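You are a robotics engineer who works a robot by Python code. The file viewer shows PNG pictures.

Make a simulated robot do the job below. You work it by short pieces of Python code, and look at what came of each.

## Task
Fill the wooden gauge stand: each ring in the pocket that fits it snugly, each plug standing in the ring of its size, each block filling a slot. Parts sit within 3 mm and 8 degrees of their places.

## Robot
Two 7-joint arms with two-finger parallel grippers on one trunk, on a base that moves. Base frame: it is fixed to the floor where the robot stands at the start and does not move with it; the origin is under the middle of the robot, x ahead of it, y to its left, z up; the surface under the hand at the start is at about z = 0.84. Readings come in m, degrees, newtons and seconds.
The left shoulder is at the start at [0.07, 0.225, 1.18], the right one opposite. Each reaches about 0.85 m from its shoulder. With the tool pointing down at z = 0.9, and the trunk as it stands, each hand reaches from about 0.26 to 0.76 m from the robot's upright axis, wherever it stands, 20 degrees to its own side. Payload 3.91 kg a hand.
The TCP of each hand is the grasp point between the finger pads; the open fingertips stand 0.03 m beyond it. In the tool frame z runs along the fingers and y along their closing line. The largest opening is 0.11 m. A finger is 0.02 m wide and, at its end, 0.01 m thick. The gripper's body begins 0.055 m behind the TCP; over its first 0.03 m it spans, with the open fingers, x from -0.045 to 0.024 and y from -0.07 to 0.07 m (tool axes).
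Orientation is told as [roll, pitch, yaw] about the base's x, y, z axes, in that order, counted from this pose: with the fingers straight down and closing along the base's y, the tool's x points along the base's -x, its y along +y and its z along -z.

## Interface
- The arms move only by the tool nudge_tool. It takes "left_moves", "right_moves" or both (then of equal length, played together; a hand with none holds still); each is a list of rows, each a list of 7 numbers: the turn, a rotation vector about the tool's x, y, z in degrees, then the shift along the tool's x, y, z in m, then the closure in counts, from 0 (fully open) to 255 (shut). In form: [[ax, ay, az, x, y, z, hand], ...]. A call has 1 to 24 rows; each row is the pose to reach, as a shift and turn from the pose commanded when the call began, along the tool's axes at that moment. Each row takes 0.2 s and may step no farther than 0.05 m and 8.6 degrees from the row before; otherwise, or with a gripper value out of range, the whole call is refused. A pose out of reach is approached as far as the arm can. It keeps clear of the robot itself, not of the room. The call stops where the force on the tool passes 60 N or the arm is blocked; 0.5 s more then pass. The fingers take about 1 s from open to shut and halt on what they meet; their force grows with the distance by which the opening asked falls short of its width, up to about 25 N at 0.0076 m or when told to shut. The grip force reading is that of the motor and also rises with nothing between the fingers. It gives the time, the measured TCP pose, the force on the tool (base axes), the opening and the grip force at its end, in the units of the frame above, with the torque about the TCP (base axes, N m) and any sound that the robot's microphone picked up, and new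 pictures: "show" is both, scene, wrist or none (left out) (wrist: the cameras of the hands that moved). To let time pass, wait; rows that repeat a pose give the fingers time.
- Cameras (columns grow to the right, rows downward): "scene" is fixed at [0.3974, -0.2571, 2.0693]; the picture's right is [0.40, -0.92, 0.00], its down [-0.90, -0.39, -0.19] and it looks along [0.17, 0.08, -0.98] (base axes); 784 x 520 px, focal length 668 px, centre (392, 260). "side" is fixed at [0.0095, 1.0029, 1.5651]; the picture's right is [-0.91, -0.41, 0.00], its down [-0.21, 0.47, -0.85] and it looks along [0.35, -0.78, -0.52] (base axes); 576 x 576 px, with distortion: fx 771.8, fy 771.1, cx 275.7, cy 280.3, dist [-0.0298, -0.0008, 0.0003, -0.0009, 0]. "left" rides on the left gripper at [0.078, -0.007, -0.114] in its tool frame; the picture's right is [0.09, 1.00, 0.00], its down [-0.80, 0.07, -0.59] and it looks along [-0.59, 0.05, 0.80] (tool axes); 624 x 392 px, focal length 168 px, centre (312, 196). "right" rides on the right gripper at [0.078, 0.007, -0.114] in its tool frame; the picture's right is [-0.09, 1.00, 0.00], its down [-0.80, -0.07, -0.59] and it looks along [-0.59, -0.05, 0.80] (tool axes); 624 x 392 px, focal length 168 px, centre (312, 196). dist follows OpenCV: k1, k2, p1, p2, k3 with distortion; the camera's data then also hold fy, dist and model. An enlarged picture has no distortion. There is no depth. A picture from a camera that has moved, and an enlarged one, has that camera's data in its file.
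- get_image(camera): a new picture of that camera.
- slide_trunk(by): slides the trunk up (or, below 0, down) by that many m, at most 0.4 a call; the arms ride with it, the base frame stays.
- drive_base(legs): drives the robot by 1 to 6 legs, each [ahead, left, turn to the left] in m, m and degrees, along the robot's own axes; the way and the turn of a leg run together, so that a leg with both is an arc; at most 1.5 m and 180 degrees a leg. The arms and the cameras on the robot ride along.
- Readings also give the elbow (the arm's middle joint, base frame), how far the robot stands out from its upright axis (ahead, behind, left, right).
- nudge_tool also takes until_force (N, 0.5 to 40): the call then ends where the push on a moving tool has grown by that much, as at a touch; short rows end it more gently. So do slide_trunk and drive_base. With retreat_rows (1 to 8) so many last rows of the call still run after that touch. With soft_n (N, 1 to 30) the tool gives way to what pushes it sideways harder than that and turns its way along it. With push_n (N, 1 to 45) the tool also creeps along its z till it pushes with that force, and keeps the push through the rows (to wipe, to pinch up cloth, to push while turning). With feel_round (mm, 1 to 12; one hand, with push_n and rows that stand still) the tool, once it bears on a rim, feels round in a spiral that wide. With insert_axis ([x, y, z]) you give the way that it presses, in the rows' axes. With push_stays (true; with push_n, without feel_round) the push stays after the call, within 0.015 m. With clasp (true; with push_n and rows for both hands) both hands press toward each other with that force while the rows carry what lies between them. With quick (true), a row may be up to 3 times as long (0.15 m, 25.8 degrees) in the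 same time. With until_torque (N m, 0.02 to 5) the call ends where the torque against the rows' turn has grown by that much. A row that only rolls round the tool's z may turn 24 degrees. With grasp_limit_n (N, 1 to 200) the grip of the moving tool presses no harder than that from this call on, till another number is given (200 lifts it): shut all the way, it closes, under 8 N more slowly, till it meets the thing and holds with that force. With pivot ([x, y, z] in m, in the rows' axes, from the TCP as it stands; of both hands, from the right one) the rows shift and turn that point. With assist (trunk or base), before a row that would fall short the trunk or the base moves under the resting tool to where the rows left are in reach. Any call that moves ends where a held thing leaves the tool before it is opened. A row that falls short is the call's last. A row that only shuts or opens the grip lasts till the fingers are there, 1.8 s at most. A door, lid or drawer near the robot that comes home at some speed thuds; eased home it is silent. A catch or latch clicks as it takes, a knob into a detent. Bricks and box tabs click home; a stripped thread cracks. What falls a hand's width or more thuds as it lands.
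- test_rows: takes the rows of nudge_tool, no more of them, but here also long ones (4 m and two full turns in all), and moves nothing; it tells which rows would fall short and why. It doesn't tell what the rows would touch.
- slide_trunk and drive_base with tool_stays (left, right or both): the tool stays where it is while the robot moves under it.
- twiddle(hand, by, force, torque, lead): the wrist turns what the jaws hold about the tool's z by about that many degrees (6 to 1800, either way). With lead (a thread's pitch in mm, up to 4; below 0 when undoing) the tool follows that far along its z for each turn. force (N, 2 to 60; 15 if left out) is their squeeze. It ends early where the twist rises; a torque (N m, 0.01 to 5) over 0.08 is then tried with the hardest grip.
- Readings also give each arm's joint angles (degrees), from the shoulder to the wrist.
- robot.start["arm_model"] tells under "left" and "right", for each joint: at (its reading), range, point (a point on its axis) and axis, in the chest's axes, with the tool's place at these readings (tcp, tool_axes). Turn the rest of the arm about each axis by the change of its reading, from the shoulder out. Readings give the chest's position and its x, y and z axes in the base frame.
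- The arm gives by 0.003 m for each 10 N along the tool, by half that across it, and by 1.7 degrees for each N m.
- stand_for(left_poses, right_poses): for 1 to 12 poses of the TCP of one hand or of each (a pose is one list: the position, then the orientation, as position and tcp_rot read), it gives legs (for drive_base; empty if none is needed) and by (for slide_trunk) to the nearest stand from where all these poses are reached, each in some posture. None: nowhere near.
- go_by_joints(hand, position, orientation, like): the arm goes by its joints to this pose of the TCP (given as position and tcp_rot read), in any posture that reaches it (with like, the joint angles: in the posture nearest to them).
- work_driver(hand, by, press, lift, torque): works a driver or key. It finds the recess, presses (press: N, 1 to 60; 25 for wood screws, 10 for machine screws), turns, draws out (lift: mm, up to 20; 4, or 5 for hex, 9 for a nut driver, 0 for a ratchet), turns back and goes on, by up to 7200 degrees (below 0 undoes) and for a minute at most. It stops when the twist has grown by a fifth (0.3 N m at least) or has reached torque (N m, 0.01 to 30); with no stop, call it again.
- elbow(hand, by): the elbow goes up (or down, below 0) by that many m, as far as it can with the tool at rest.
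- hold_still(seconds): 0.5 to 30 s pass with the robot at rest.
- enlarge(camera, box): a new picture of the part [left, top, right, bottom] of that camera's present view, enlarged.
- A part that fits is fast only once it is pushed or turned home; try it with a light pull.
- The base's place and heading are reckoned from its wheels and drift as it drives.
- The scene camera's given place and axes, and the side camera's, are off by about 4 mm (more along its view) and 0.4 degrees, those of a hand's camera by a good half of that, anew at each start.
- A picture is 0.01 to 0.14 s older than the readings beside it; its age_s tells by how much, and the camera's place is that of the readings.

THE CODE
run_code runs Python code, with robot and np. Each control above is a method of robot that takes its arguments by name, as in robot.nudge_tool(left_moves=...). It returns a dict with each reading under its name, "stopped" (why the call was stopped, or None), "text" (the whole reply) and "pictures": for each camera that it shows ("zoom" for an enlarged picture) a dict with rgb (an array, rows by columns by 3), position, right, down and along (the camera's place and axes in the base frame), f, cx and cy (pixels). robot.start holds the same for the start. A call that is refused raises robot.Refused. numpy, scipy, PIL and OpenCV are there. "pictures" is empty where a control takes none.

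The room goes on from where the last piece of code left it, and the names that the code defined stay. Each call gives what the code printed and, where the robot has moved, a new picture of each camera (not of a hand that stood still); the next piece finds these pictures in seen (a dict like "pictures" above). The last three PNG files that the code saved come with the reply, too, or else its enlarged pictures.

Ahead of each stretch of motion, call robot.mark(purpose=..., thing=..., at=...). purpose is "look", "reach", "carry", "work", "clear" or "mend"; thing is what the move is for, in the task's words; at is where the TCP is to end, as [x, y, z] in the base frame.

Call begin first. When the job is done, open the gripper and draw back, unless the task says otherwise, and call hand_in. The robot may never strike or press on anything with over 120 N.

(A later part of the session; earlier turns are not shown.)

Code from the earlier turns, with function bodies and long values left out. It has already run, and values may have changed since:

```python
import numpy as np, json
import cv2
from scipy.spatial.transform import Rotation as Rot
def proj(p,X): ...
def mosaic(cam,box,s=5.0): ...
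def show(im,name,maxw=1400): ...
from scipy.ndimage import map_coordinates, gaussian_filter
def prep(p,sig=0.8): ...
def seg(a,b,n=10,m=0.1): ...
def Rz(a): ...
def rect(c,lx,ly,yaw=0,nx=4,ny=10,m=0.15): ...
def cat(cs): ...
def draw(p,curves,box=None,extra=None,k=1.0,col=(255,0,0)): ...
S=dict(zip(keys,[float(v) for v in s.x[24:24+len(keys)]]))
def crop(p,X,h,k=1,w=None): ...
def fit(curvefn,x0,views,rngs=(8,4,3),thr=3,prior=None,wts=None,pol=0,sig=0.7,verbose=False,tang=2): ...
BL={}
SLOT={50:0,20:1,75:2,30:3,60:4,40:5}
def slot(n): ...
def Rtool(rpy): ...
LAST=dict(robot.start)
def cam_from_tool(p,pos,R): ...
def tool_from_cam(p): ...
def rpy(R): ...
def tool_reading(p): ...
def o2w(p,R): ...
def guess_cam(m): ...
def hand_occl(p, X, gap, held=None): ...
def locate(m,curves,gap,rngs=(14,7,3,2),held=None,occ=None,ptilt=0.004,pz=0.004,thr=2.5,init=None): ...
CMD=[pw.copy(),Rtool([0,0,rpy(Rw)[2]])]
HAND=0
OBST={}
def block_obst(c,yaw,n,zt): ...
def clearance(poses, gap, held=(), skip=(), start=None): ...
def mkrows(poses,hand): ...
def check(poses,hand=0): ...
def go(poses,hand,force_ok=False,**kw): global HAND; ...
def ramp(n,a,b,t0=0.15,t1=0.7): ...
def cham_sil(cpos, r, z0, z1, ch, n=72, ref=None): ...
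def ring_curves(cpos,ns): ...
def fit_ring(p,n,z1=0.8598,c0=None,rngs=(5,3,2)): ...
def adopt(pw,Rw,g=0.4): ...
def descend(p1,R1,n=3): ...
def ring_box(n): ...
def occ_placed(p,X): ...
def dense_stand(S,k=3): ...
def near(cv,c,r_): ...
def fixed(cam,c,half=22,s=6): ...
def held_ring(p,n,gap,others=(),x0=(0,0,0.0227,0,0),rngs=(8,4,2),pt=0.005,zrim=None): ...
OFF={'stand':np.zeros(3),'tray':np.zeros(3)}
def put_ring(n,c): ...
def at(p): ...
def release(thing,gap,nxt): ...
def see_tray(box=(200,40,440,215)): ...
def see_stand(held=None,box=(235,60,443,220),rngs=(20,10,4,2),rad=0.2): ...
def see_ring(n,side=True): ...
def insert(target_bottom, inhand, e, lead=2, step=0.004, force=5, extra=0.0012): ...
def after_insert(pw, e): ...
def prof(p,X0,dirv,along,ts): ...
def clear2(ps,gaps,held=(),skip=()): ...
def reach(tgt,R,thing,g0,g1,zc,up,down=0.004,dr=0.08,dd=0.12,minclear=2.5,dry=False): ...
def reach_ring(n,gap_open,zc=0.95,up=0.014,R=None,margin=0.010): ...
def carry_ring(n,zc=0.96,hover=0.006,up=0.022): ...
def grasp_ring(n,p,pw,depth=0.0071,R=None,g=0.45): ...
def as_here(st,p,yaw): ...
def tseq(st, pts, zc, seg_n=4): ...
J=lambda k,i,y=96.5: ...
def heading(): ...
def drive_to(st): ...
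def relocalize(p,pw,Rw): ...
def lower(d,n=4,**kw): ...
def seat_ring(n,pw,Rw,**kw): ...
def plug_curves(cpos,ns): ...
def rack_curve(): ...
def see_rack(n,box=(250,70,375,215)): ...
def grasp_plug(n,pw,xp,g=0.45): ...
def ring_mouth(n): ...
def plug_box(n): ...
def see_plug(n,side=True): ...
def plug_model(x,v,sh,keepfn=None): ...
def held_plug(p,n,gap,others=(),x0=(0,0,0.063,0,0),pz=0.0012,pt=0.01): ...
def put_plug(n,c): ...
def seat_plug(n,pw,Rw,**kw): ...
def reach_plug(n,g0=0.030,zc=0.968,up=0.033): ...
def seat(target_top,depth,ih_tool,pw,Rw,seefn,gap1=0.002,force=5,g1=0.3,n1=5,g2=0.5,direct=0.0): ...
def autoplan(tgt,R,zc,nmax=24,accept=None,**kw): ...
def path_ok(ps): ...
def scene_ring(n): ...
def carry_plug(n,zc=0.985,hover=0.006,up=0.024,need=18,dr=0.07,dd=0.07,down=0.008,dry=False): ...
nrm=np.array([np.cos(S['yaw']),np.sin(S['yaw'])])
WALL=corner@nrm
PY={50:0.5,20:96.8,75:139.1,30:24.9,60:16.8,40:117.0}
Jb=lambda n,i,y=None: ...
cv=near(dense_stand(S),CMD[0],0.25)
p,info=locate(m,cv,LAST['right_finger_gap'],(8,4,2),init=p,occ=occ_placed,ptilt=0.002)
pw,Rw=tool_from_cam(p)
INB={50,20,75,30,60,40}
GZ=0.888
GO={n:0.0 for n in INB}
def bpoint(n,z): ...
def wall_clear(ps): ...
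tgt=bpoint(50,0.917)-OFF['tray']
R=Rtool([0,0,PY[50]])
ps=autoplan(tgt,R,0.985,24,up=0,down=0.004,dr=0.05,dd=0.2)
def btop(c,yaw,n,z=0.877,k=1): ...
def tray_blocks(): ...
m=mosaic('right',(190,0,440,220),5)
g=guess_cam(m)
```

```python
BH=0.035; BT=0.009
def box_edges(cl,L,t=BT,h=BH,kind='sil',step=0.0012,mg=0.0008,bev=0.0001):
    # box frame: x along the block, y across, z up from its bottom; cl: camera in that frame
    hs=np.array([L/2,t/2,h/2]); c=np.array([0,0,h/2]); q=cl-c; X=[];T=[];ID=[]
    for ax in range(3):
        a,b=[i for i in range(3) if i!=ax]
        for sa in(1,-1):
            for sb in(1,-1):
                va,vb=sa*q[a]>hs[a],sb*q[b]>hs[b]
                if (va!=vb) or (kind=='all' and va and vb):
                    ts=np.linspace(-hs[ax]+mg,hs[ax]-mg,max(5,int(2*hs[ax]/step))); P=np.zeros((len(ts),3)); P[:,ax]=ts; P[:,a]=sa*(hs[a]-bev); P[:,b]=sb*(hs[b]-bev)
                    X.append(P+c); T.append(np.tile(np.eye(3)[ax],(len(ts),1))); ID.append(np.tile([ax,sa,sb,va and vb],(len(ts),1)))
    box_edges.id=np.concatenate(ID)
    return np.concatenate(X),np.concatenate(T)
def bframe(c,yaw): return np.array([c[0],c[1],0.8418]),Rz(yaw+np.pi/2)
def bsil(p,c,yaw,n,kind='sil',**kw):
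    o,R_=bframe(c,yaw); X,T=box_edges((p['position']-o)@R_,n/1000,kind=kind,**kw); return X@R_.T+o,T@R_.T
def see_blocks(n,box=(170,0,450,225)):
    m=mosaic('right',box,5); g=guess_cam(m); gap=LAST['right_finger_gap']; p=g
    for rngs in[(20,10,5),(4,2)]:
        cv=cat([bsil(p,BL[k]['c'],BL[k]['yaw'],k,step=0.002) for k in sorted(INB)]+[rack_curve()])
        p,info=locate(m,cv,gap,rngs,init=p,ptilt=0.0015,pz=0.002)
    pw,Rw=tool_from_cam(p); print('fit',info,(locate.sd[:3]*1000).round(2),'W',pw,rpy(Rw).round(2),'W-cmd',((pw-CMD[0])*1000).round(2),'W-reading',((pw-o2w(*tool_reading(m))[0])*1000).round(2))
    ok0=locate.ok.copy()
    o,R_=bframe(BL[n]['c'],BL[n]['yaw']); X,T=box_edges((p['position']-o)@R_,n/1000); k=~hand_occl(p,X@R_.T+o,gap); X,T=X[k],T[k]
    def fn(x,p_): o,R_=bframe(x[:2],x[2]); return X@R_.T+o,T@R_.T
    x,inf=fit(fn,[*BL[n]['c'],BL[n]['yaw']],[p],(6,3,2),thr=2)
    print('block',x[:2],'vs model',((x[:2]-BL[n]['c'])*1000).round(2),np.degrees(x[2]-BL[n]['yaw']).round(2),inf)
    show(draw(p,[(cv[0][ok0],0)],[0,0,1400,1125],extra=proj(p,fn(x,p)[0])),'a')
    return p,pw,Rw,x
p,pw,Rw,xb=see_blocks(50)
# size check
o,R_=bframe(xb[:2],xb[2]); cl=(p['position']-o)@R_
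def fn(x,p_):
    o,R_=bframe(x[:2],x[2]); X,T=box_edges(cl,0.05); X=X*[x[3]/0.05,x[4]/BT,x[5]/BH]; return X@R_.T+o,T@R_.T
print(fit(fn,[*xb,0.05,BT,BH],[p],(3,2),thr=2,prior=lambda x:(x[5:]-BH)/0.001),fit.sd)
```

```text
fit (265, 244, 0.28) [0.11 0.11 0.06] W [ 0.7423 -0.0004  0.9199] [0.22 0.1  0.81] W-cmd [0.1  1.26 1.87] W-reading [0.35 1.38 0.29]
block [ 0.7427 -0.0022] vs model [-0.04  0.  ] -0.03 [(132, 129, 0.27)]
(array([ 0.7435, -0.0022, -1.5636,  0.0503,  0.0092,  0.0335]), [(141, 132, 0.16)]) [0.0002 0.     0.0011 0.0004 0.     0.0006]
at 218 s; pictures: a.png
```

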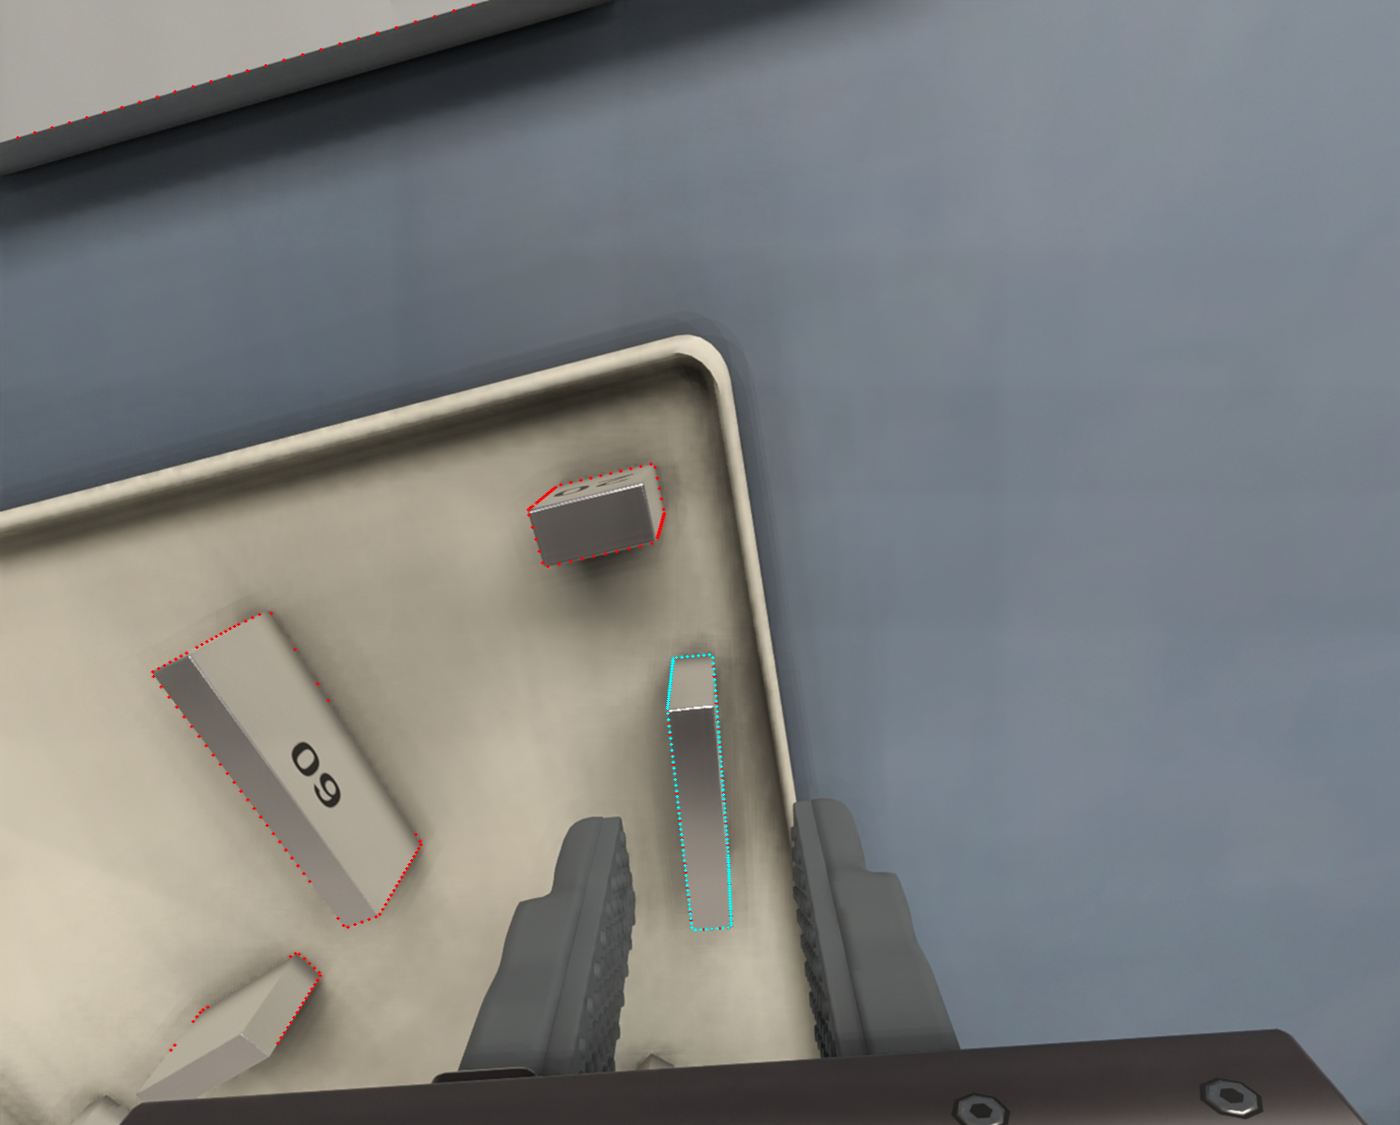

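```python
HB={}
def grasp_block(n,pw,Rw,xb,g=0.5):
    e=g*(pw-CMD[0])+(1-g)*OFF['tray']
    yb=np.degrees(xb[2])+90; yb+=180*np.round((PY[n]-yb)/180); dy=(rpy(Rw)[2]-rpy(CMD[1])[2]+180)%360-180
    R=Rtool([0,0,yb-0.5*dy]); tw=np.r_[xb[:2],GZ]+R@[GO[n],0,0]; tgt=tw-e
    assert np.linalg.norm(tw[:2]-pw[:2])<0.006 or n==75
    ps=descend(tgt,R,4); print(clearance(ps,LAST['right_finger_gap']),wall_clear(ps))
    robot.mark(purpose='reach',thing='block %d'%n,at=at(tgt))
    r=go(ps+[ps[-1]],[HAND]*4+[255]); gap=r['right_finger_gap']
    assert abs(gap-0.008)<0.002 and r['right_grasp_force']>15
    BL[n]=dict(c=xb[:2].copy(),yaw=xb[2]); INB.discard(n); OBST.pop('b%d'%n,None); OFF['tray']=e.copy()
    HB[n]=np.array([-GO[n],0,GZ-0.8418,0,0,0])
def hframe(x,pos,R): return pos+R@np.array(x[:3]),R@Rot.from_rotvec(x[3:6]).as_matrix()@np.diag([1.,-1,-1])
def held_block(p,n,gap,others=(),x0=None,sig=(0.003,0.001,0.001,0.004,0.008,0.004),zmin=None,rngs=(8,5,3,2)):
    pos,R=tool_from_cam(p); x0=np.array(HB[n] if x0 is None else x0,float); o,Rb=hframe(x0,pos,R); LC={}
    for v in(p,*others):
        X,T=box_edges((v['position']-o)@Rb,n/1000,bev=0.00003,kind='sil',step=0.0008 if v is p else 0.0012); Xw=X@Rb.T+o
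        k=~occl_from(v['position'],pos,R,Xw,gap)&~occ_placed(v,Xw)
        if zmin is not None: k&=Xw[:,2]>zmin
        LC[id(v)]=(X[k],T[k])
    def fn(x,p_): o,Rb=hframe(x,pos,R); X,T=LC[id(p_)]; return X@Rb.T+o,T@Rb.T
    x,info=fit(fn,x0,[p,*others],rngs,thr=2,prior=lambda x:(x-x0)/np.array(sig))
    held_block.curves=[(fn(x,v)[0][ob[0]],0) for v,ob in zip((p,*others),fit.ob)]; o,Rb=hframe(x,pos,R)
    return x,info,o,Rb
def occl_from(cp,pos,R,X,gap):
    Xt=(X-pos)@R; o=(cp-pos)@R; d=Xt-o; hid=np.zeros(len(X),bool)
    boxes=[((-0.05,-0.078,-0.12),(0.027,0.078,-0.053))]
    for sg in(1,-1):
        a,b=sorted((sg*(gap/2-0.0003),sg*(gap/2+0.012))); boxes.append(((-0.0115,a,-0.06),(0.0115,b,0.0315)))
        a,b=sorted((sg*(gap/2-0.0003),sg*(gap/2+0.019))); boxes.append(((-0.013,a,-0.06),(0.013,b,0.008)))
    for lo,hi in boxes:
        t0=(np.array(lo)-o)/d; t1=(np.array(hi)-o)/d; tn=np.minimum(t0,t1).max(1); tf=np.maximum(t0,t1).min(1)
        hid|=(tn<tf)&(tn<1.002)&(tf>0)
    return hid
def block_box(n): x=HB[n]; return [((x[0]-n/2000-0.002,-0.0065,x[2]-BH-0.002),(x[0]+n/2000+0.002,0.0065,x[2]+0.002))]
grasp_block(50,pw,Rw,xb)
def after_grasp(n):
    m=mosaic('right',(170,0,450,225),5); g=guess_cam(m); gap=LAST['right_finger_gap']; p=g
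    for rngs in[(20,10,5),(4,2)]:
        cv=cat([bsil(p,BL[k]['c'],BL[k]['yaw'],k,step=0.002) for k in sorted(INB)]+[rack_curve()])
        p,info=locate(m,cv,gap,rngs,init=p,ptilt=0.0015,pz=0.002,held=block_box(n))
    pw,Rw=tool_from_cam(p); print('fit',info,(locate.sd[:3]*1000).round(2),'W',pw,rpy(Rw).round(2),'W-cmd',((pw-CMD[0])*1000).round(2))
    x0=HB[n].copy(); x0[:3]=Rw.T@(np.r_[BL[n]['c'],0.8418]-pw); x0[1]=0; print('expected',(x0[:3]*1000).round(2))
    sv=fixed('side',pw-[0,0,0.025],40)
    x,inf,o,Rb=held_block(p,n,gap,(),x0=x0,sig=(0.002,0.001,0.0003,0.004,0.003,0.004))
    print('in hand',(x[:3]*1000).round(2),np.degrees(x[3:]).round(2),inf); HB[n]=x
    q=crop(p,o+[0,0,0.025],200,2.2,140); Xs,Ts=box_edges((sv['position']-o)@Rb,n/1000,kind='all')
    show(np.hstack([draw(q,held_block.curves[:1],[0,0,616,880]),cv2.resize(draw(sv,[(Xs@Rb.T+o,0)],[0,0,478,478],k=1.84),(880,880))]),'a',1500)
    return pw,Rw
pw,Rw=after_grasp(50)
```

```text
[('b50', 8.5), ('b20', 37.3), ('b60', 39.9)] 144.5
5 rows 1.8 s t 219.8 stop: None pos [0.747, -0.0104, 0.8892] [0.2, 0.3, -0.6] F [0.2, 0.7, -0.9] T [-0.02, 0.03, 0.01] gap 0.0083 25.3 q [40.2, 117.9, -87.8, 84.2, -47.4, 25.2, 163.6] chest [0.0652, -0.2218, 1.2207] {"right joints allow a turn about the tool's z of": [10.0, -360.0]}
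fit (148, 129, 0.36) [0.09 0.12 0.08] W [ 0.7418 -0.0023  0.8878] [0.13 0.19 0.36] W-cmd [-0.58  0.23  0.2 ]
expected [-1.04  0.   45.96]
in hand [-1.83  0.1  45.98] [-0.28 -0.12 -0.55] [(94, 91, 0.12)]
at 220 s; pictures: scene, right, side, a.png
```

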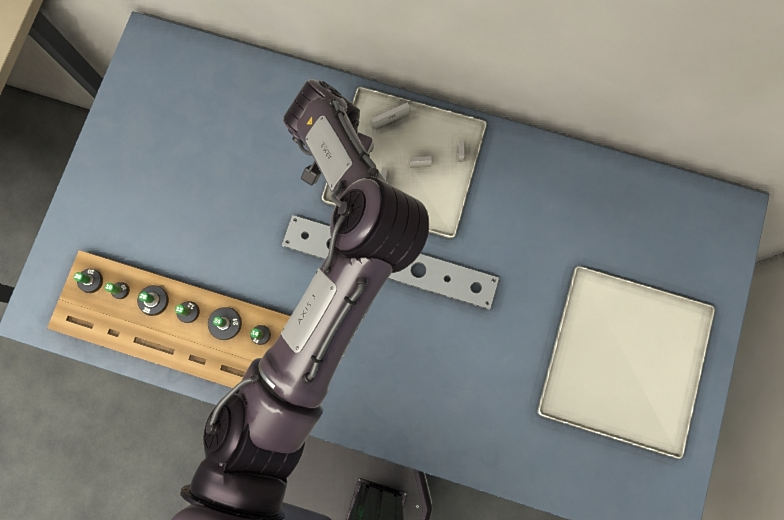

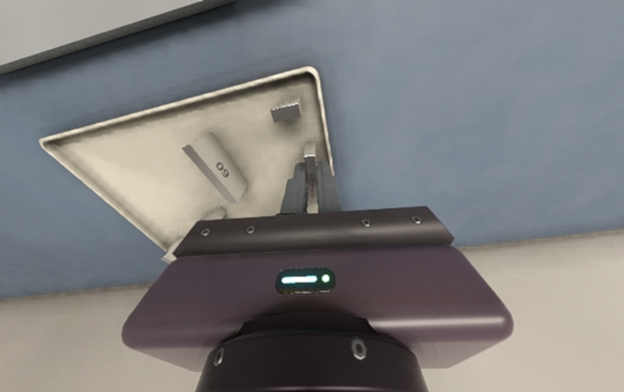

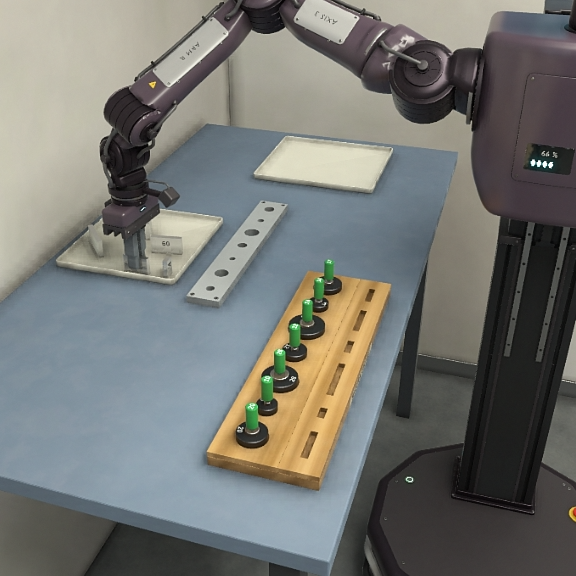

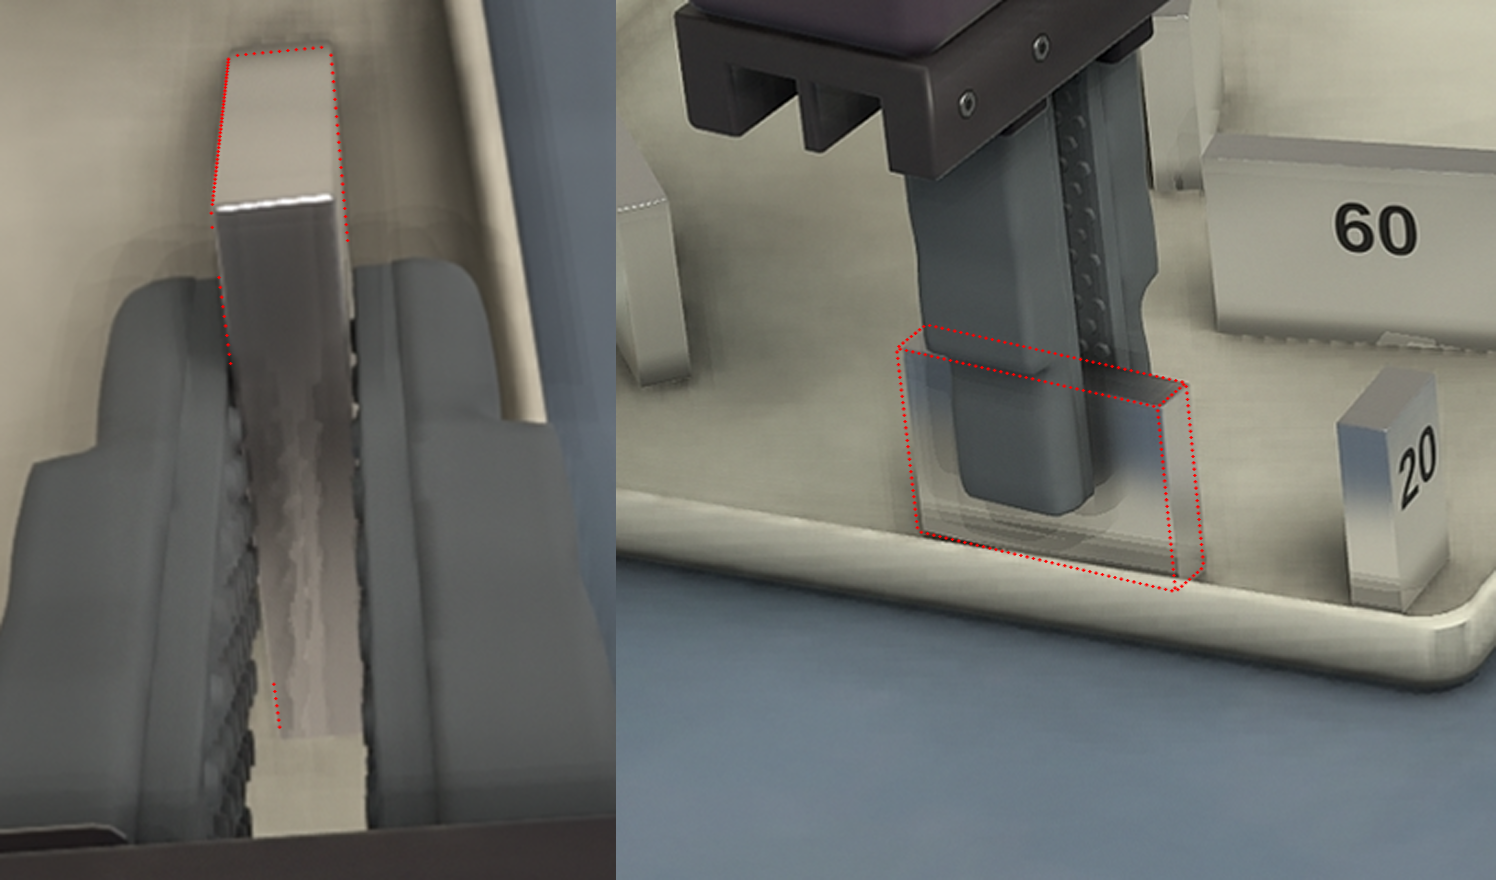

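```python
n=50
m=mosaic('right',(270,110,350,225),6); pH=cam_from_tool(m,pw,Rw); sv=fixed('side',pw-[0,0,0.025],40); gap=LAST['right_finger_gap']
o,Rb=hframe(np.array([-0.00104,0,0.046,0,0,0]),pw,Rw)
import matplotlib
g=prep(pH).mean(0)
def prof_line(P0,d,half=0.003):
    ss=np.linspace(-half,half,25); out=[]
    for s_ in ss:
        X=np.array([P0+d*s_+[0,y,0] for y in np.linspace(-0.003,0.003,7)])@Rb.T+o; uv=proj(pH,X)
        out.append(map_coordinates(g,[uv[:,1]-0.5,uv[:,0]-0.5],order=1).mean())
    return dict(zip((ss*1000).round(2),np.round(out).astype(int)))
for nm,P0 in [('near bottom',[0.025,0,0]),('near top',[0.025,0,0.035]),('far top',[-0.025,0,0.035])]:
    print(nm,' '.join('%g:%d'%kv for kv in prof_line(np.array(P0),np.array([1.,0,0])).items()))
Xs,Ts=box_edges((sv['position']-o)@Rb,0.05,kind='all',step=0.003)
show(draw(sv,[(Xs@Rb.T+o,0)],[100,150,380,380],k=4),'a')
```

```text
Traceback (most recent call last):
  File "code102", line 4, in <module>
    import matplotlib
ModuleNotFoundError: No module named 'matplotlib'
at 220 s; pictures: 1168_zoom.png, 1169_zoom.png, 1170_zoom.png
```

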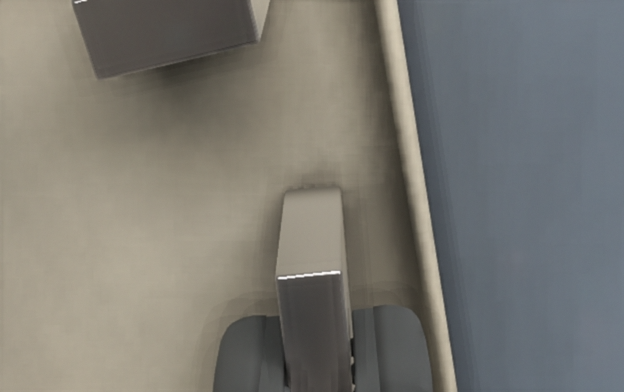

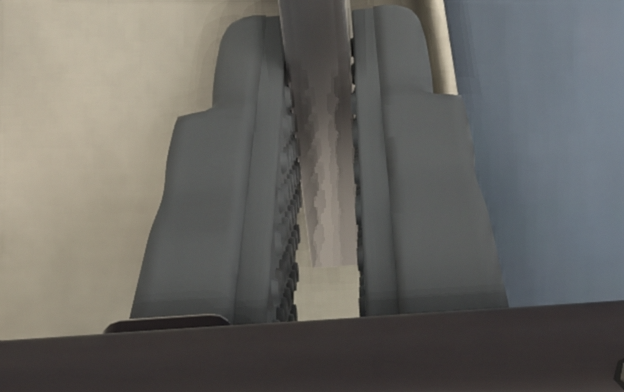

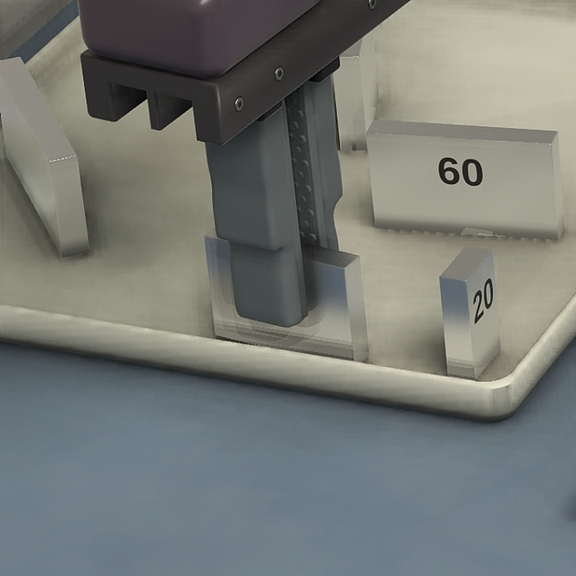

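```python
g=prep(pH).mean(0)
def prof_line(P0,d,half=0.003):
    ss=np.linspace(-half,half,25); out=[]
    for s_ in ss:
        X=np.array([P0+d*s_+[0,y,0] for y in np.linspace(-0.003,0.003,7)])@Rb.T+o; uv=proj(pH,X)
        out.append(map_coordinates(g,[uv[:,1]-0.5,uv[:,0]-0.5],order=1).mean())
    return dict(zip((ss*1000).round(2),np.round(out).astype(int)))
for nm,P0 in [('near bottom',[0.025,0,0]),('near top',[0.025,0,0.035]),('far top',[-0.025,0,0.035])]:
    print(nm,' '.join('%g:%d'%kv for kv in prof_line(np.array(P0),np.array([1.,0,0])).items()))
Xs,Ts=box_edges((sv['position']-o)@Rb,0.05,kind='all',step=0.003)
show(draw(sv,[(Xs@Rb.T+o,0)],[100,150,380,380],k=4),'a')
```

```text
near bottom -3:152 -2.75:151 -2.5:151 -2.25:149 -2:147 -1.75:143 -1.5:139 -1.25:132 -1:125 -0.75:116 -0.5:107 -0.25:100 0:101 0.25:105 0.5:109 0.75:114 1:117 1.25:118 1.5:119 1.75:119 2:121 2.25:124 2.5:128 2.75:130 3:132
near top -3:67 -2.75:68 -2.5:68 -2.25:68 -2:69 -1.75:70 -1.5:71 -1.25:70 -1:72 -0.75:74 -0.5:85 -0.25:163 0:206 0.25:153 0.5:145 0.75:147 1:147 1.25:147 1.5:146 1.75:145 2:146 2.25:146 2.5:147 2.75:147 3:147
far top -3:135 -2.75:136 -2.5:137 -2.25:139 -2:139 -1.75:138 -1.5:137 -1.25:135 -1:133 -0.75:131 -0.5:130 -0.25:130 0:130 0.25:128 0.5:127 0.75:127 1:128 1.25:128 1.5:129 1.75:129 2:129 2.25:129 2.5:129 2.75:129 3:129
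at 220 s; pictures: a.png
```

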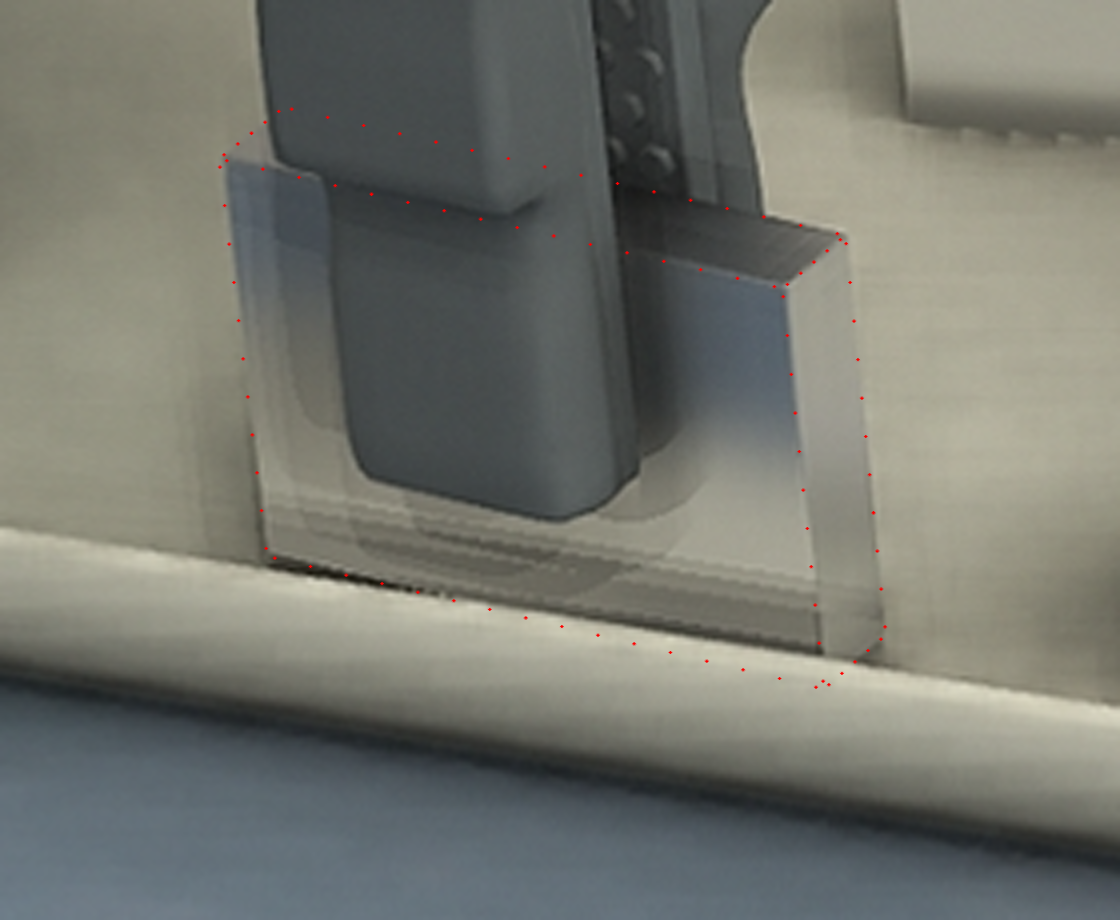

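```python
HB[50]=np.array([-0.00104,0.0001,0.046,0,0,0])
RS=Rtool([0,0,90+np.degrees(S['yaw'])])
def held_cyl(n): x=HB[n]; return [(x[0]+t,0,0.0055,x[2]) for t in np.linspace(-n/2000+0.004,n/2000-0.004,max(2,n//8))]
def carry_block(n,zc=0.985,hover=0.006,up=0.02,need=18,dr=0.07,dd=0.06,down=0.010,dry=False):
    x=HB[n]; R=Rtool([0,0,rpy(RS)[2]-DY]); tgt=slot(n)+[0,0,hover]-RS@x[:3]-OFF['stand']
    cf=lambda ps:clearance(ps,0.009,held_cyl(n))
    def acc(ps):
        c=cf(ps)
        if dry: print('   ',len(ps),c)
        return c[0][1]>need
    ps=autoplan(tgt,R,zc,accept=acc,up=up,down=down,dr=dr,dd=dd,a0=0.0075); print(cf(ps),wall_clear(ps))
    if dry: return ps
    robot.mark(purpose='carry',thing='block %d'%n,at=at(tgt-[0,0,hover+0.008]))
    return go(ps,255)
DY=0.0
ps=carry_block(50,dry=True)
for p_,R_ in ps: print(p_,rpy(R_)[2].round(1))
```

```text
23 [('b20', 21.0), ('p10', 24.1), ('p20', 24.4)]
w 0.0 1 rows 23 a 0.0075 L 0.668
[('b20', 21.0), ('p10', 24.1), ('p20', 24.4)] 144.5
[ 0.7424 -0.0025  0.8942] 0.3
[ 0.7424 -0.0025  0.9082] 0.3
[ 0.74   -0.001   0.9294] 0.6
[0.7301 0.0056 0.9551] 1.7
[0.7126 0.0172 0.9751] 4.0
[0.6909 0.0316 0.9845] 7.3
[0.664  0.0494 0.985 ] 12.1
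[0.631  0.0713 0.985 ] 18.9
[0.5971 0.0938 0.985 ] 26.6
[0.5655 0.1148 0.985 ] 34.3
[0.5351 0.135  0.985 ] 42.0
[0.5052 0.1548 0.985 ] 49.8
[0.4752 0.1747 0.985 ] 57.5
[0.4445 0.195  0.985 ] 65.2
[0.4122 0.2164 0.985 ] 72.9
[0.3774 0.2395 0.985 ] 80.6
[0.3457 0.2606 0.985 ] 86.8
[0.3202 0.2775 0.9841] 91.1
[0.3    0.2909 0.974 ] 94.0
[0.2853 0.3006 0.9544] 95.8
[0.2793 0.3046 0.9344] 96.4
[0.2786 0.3051 0.9204] 96.5
[0.2786 0.3051 0.9138] 96.5
at 220 s; pictures: scene, side
```

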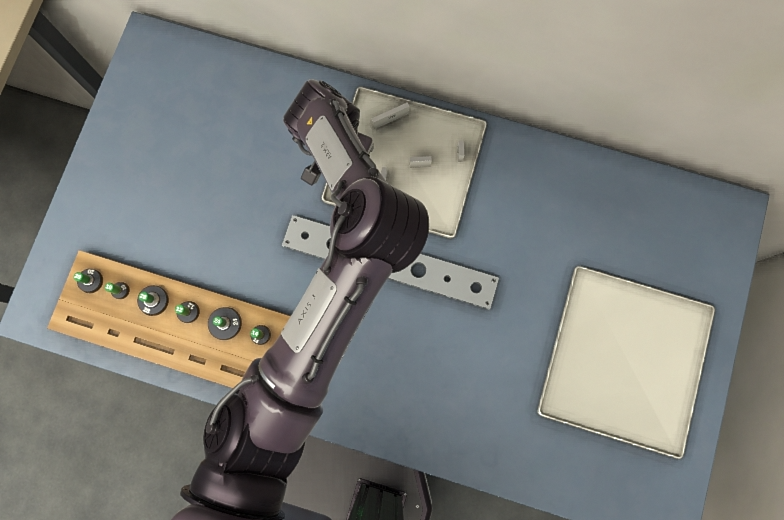

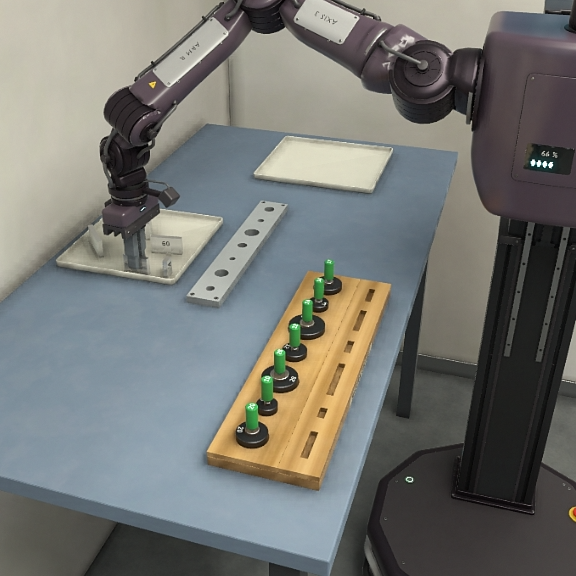

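```python
def held_block(p,n,gap,others=(),x0=None,sig=(0.002,0.001,0.0006,0.004,0.006,0.006),zmin=None,rngs=(6,4,2.5,2)):
    pos,R=tool_from_cam(p); x0=np.array(HB[n] if x0 is None else x0,float); o,Rb=hframe(x0,pos,R); LC={}; L=n/1000
    for v in(p,*others):
        cl=(v['position']-o)@Rb; X,T=box_edges(cl,L,bev=0.00003,kind='sil' if v is p else 'all',step=0.0008 if v is p else 0.0012)
        if v is p:
            X2,T2=seg((L/2-0.00027,-0.0037,BH),(L/2-0.00027,0.0037,BH),12,0.0); X=np.r_[X,X2]; T=np.r_[T,T2]
        Xw=X@Rb.T+o; k=~occl_from(v['position'],pos,R,Xw,gap+(0.001 if v is p else 0))&~occ_placed(v,Xw)
        if v is p: k&=~((np.abs(X[:,0]+x0[0]+0.008)<0.022)&(np.abs(X[:,1])>0.004)&(X[:,0]<L/2-0.0006))   # long edges next to the pads
        if zmin is not None: k&=Xw[:,2]>zmin
        LC[id(v)]=(X[k],T[k])
    def fn(x,p_): o,Rb=hframe(x,pos,R); X,T=LC[id(p_)]; return X@Rb.T+o,T@Rb.T
    x,info=fit(fn,x0,[p,*others],rngs,thr=2,prior=lambda x:(x-x0)/np.array(sig))
    held_block.curves=[(fn(x,v)[0][ob[0]],0) for v,ob in zip((p,*others),fit.ob)]; o,Rb=hframe(x,pos,R)
    return x,info,o,Rb
def slot_rect(n,k=1): i=SLOT[n]; return cat(rect(slot(n),S[f'sw{i}'],S[f'sl{i}'],S['yaw'],5,max(8,n//3),0.0))
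def corners(n,o,Rb):
    C=np.array([[sx*n/2000,sy*BT/2,0] for sx in(1,-1) for sy in(1,-1)])@Rb.T+o; return (C-slot(n))@Rz(S['yaw'])
def see_block(n,side=True,update=True,**kw):
    p,pw,Rw=see_stand(block_box(n),box=(215,20,443,220)); gap=LAST['right_finger_gap']
    oth=(fixed('side',pw-[0,0,0.03],44),) if side else ()
    x,info,o,Rb=held_block(p,n,gap,oth,zmin=S['z']+0.0003,**kw)
    if update: HB[n]=x
    d=(o-slot(n))@Rz(S['yaw']); rel=np.degrees(Rot.from_matrix(Rz(S['yaw']-np.pi/2).T@Rb).as_rotvec())
    print('in hand',(x[:3]*1000).round(2),np.degrees(x[3:]).round(2),info,(fit.sd[:3]*1000).round(2),np.degrees(fit.sd[3:]).round(2)); print('off across/along/up',(d*1000).round(2),'roll/pitch/yaw',rel.round(2))
    q=crop(p,o+[0,0,0.012],200,2.2,140); ims=[draw(q,[held_block.curves[0]],[0,0,616,880],extra=proj(q,slot_rect(n)[0]))]
    if side: ims.append(cv2.resize(draw(oth[0],[held_block.curves[1]],[40,40,486,486],k=1.97,extra=proj(oth[0],slot_rect(n)[0])),(880,880)))
    show(np.hstack(ims),'a',1500); see_block.v=(p,oth)
    return p,pw,Rw,o,Rb
r=carry_block(50)
p,pw,Rw,o,Rb=see_block(50)
```

```text
w 0.0 1 rows 23 a 0.0075 L 0.668
[('b20', 21.0), ('p10', 24.1), ('p20', 24.4)] 144.5
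23 rows 5.8 s t 225.6 stop: None pos [0.2883, 0.3036, 0.9159] [0.1, 0.0, 95.6] F [1.1, 0.5, -1.7] T [0.03, 0.0, 0.03] gap 0.0083 24.8 q [-56.2, 141.6, 31.7, 99.6, -50.9, 19.9, 145.6] chest [0.0643, -0.2193, 1.2207] {"right joints allow a turn about the tool's z of": [30.0, -320.0]}
fit (155, 154, 0.16) [0.25 0.18 0.07] W [0.2776 0.3046 0.9139] [ 0.06 -0.   96.47] W-cmd [-0.93 -0.45  0.16] W-reading [-1.72  0.82  0.03]
in hand [-0.77  0.19 45.  ] [-0.2   0.37 -0.41] [(89, 82, 0.23), (117, 104, 0.29)] [0.04 0.02 0.05] [0.05 0.07 0.03]
off across/along/up [-1.11 -0.61  7.15] roll/pitch/yaw [-0.26 -0.37  0.4 ]
at 226 s; pictures: scene, right, side, a.png
```

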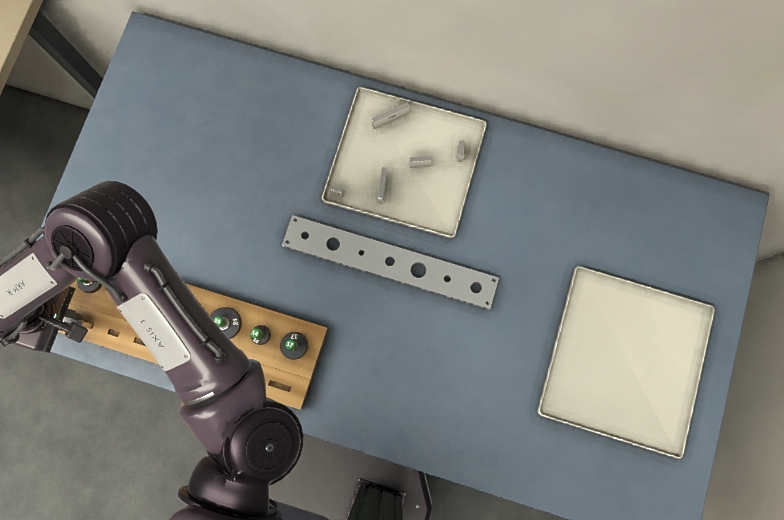

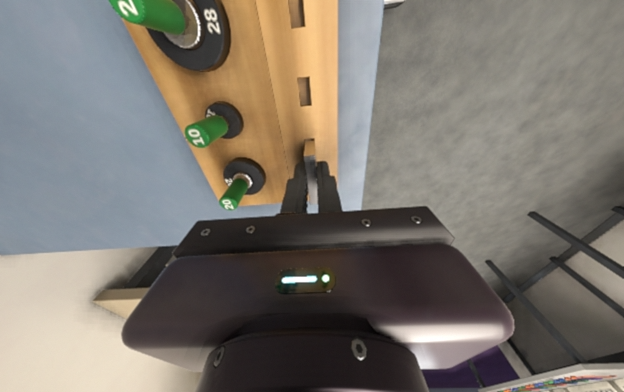

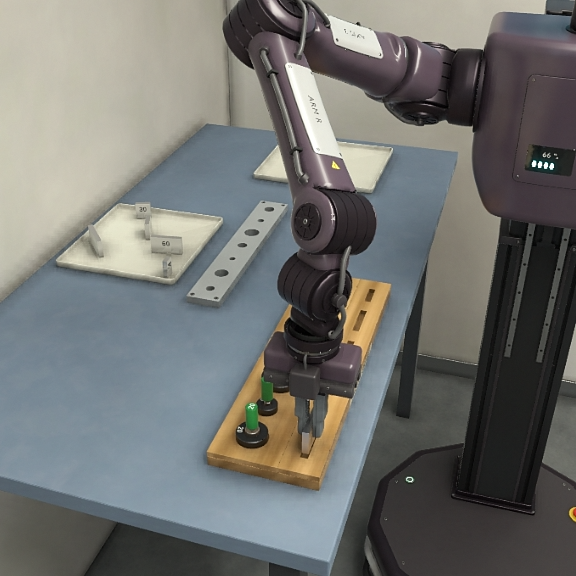

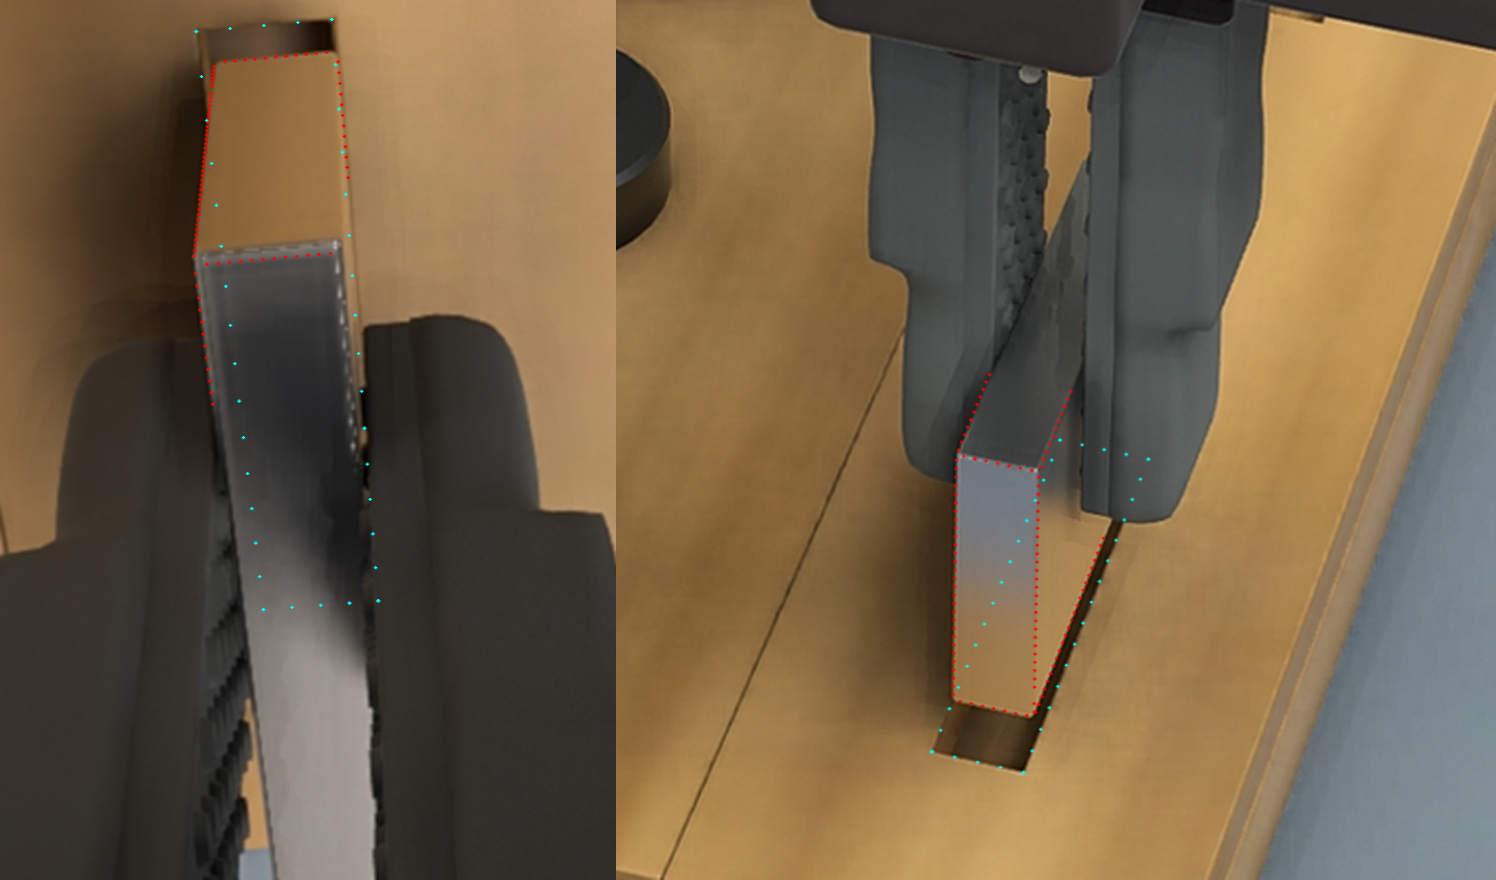

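```python
def held_block(p,n,gap,others=(),x0=None,sig=(0.002,0.001,0.0008,0.004,0.006,0.006),zmin=None,rngs=(6,4,2.5,2),topedge=None,bev=0.00008):
    pos,R=tool_from_cam(p); x0=np.array(HB[n] if x0 is None else x0,float); o,Rb=hframe(x0,pos,R); LC={}; L=n/1000
    for v in(p,*others):
        cl=(v['position']-o)@Rb; X,T=box_edges(cl,L,bev=bev,kind='sil' if v is p else 'all',step=0.0008 if v is p else 0.0012)
        if v is p and topedge is not None:
            X2,T2=seg((L/2-topedge,-0.0037,BH),(L/2-topedge,0.0037,BH),12,0.0); X=np.r_[X,X2]; T=np.r_[T,T2]
        Xw=X@Rb.T+o; k=~occl_from(v['position'],pos,R,Xw,gap+(0.001 if v is p else 0))&~occ_placed(v,Xw)
        if v is p: k&=~((np.abs(X[:,0]+x0[0]+0.008)<0.022)&(np.abs(X[:,1])>0.004)&(X[:,0]<L/2-0.0006))   # long edges next to the pads
        if zmin is not None: k&=Xw[:,2]>zmin
        LC[id(v)]=(X[k],T[k])
    def fn(x,p_): o,Rb=hframe(x,pos,R); X,T=LC[id(p_)]; return X@Rb.T+o,T@Rb.T
    x,info=fit(fn,x0,[p,*others],rngs,thr=2,prior=lambda x:(x-x0)/np.array(sig))
    held_block.curves=[(fn(x,v)[0][ob[0]],0) for v,ob in zip((p,*others),fit.ob)]; o,Rb=hframe(x,pos,R)
    return x,info,o,Rb
pv,oth=see_block.v
for nm,kw in [('no top',dict(others=oth)),('no top b0',dict(others=oth,bev=0.0)),('no top b.2',dict(others=oth,bev=0.0002)),('hand only',dict()),('top .6',dict(others=oth,topedge=0.0006))]:
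    x,info,o_,Rb_=held_block(pv,50,0.0083,x0=[-0.001,0,0.0458,0,0,0],**kw)
    print(nm,(x[:3]*1000).round(2),np.degrees(x[3:]).round(2),info,((o_-slot(50))@Rz(S['yaw'])*1000).round(2))
# local check of the side camera on the slot and stand edges
sv=fixed('side',slot(50),70); cv=near(dense_stand(S),slot(50),0.09); k=~occl_from(sv['position'],pw,Rw,cv[0],0.009)&~occ_placed(sv,cv[0])
x,info=fit(lambda x,p_:(cv[0][k]+np.r_[x,0],cv[1][k]),[0,0],[sv],(3,2),thr=3); print(x*1000,info)
x,info,o_,Rb_=held_block(pv,50,0.0083,oth,x0=[-0.001,0,0.0458,0,0,0])
q=crop(pv,o_+Rb_@[0.025,0,0.018],75,7,60); Xs,Ts=box_edges((q['position']-o_)@Rb_,0.05,kind='all',bev=0,step=0.002)
q2=crop(oth[0],o_+Rb_@[-0.025,0,0.014],105,5,60); Xs2,Ts=box_edges((q2['position']-o_)@Rb_,0.05,kind='all',bev=0,step=0.002)
show(np.hstack([draw(q,[(Xs@Rb_.T+o_,0)],[0,0,840,1050],extra=proj(q,slot_rect(50)[0])),draw(q2,[(Xs2@Rb_.T+o_,0)],[0,0,600,1050],extra=proj(q2,slot_rect(50)[0]))]),'a',1500)
```

```text
no top [-0.92  0.19 45.42] [-0.32 -0.41 -0.38] [(76, 69, 0.28), (120, 108, 0.26)] [-1.11 -0.46  6.74]
no top b0 [-0.9   0.18 45.14] [-0.14 -0.14 -0.37] [(76, 69, 0.28), (120, 109, 0.19)] [-1.11 -0.48  7.01]
no top b.2 [-0.9   0.22 45.76] [-0.63 -0.72 -0.44] [(72, 70, 0.39), (121, 99, 0.63)] [-1.15 -0.47  6.39]
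hand only [-0.8   0.02 45.28] [-0.35  0.09  0.03] [(76, 70, 0.12)] [-0.95 -0.58  6.87]
top .6 [-0.81  0.2  45.23] [-0.32  0.04 -0.41] [(88, 82, 0.2), (120, 107, 0.35)] [-1.12 -0.57  6.93]
[-0.027   0.0962] [(144, 141, 0.1)]
at 226 s; pictures: a.png
```

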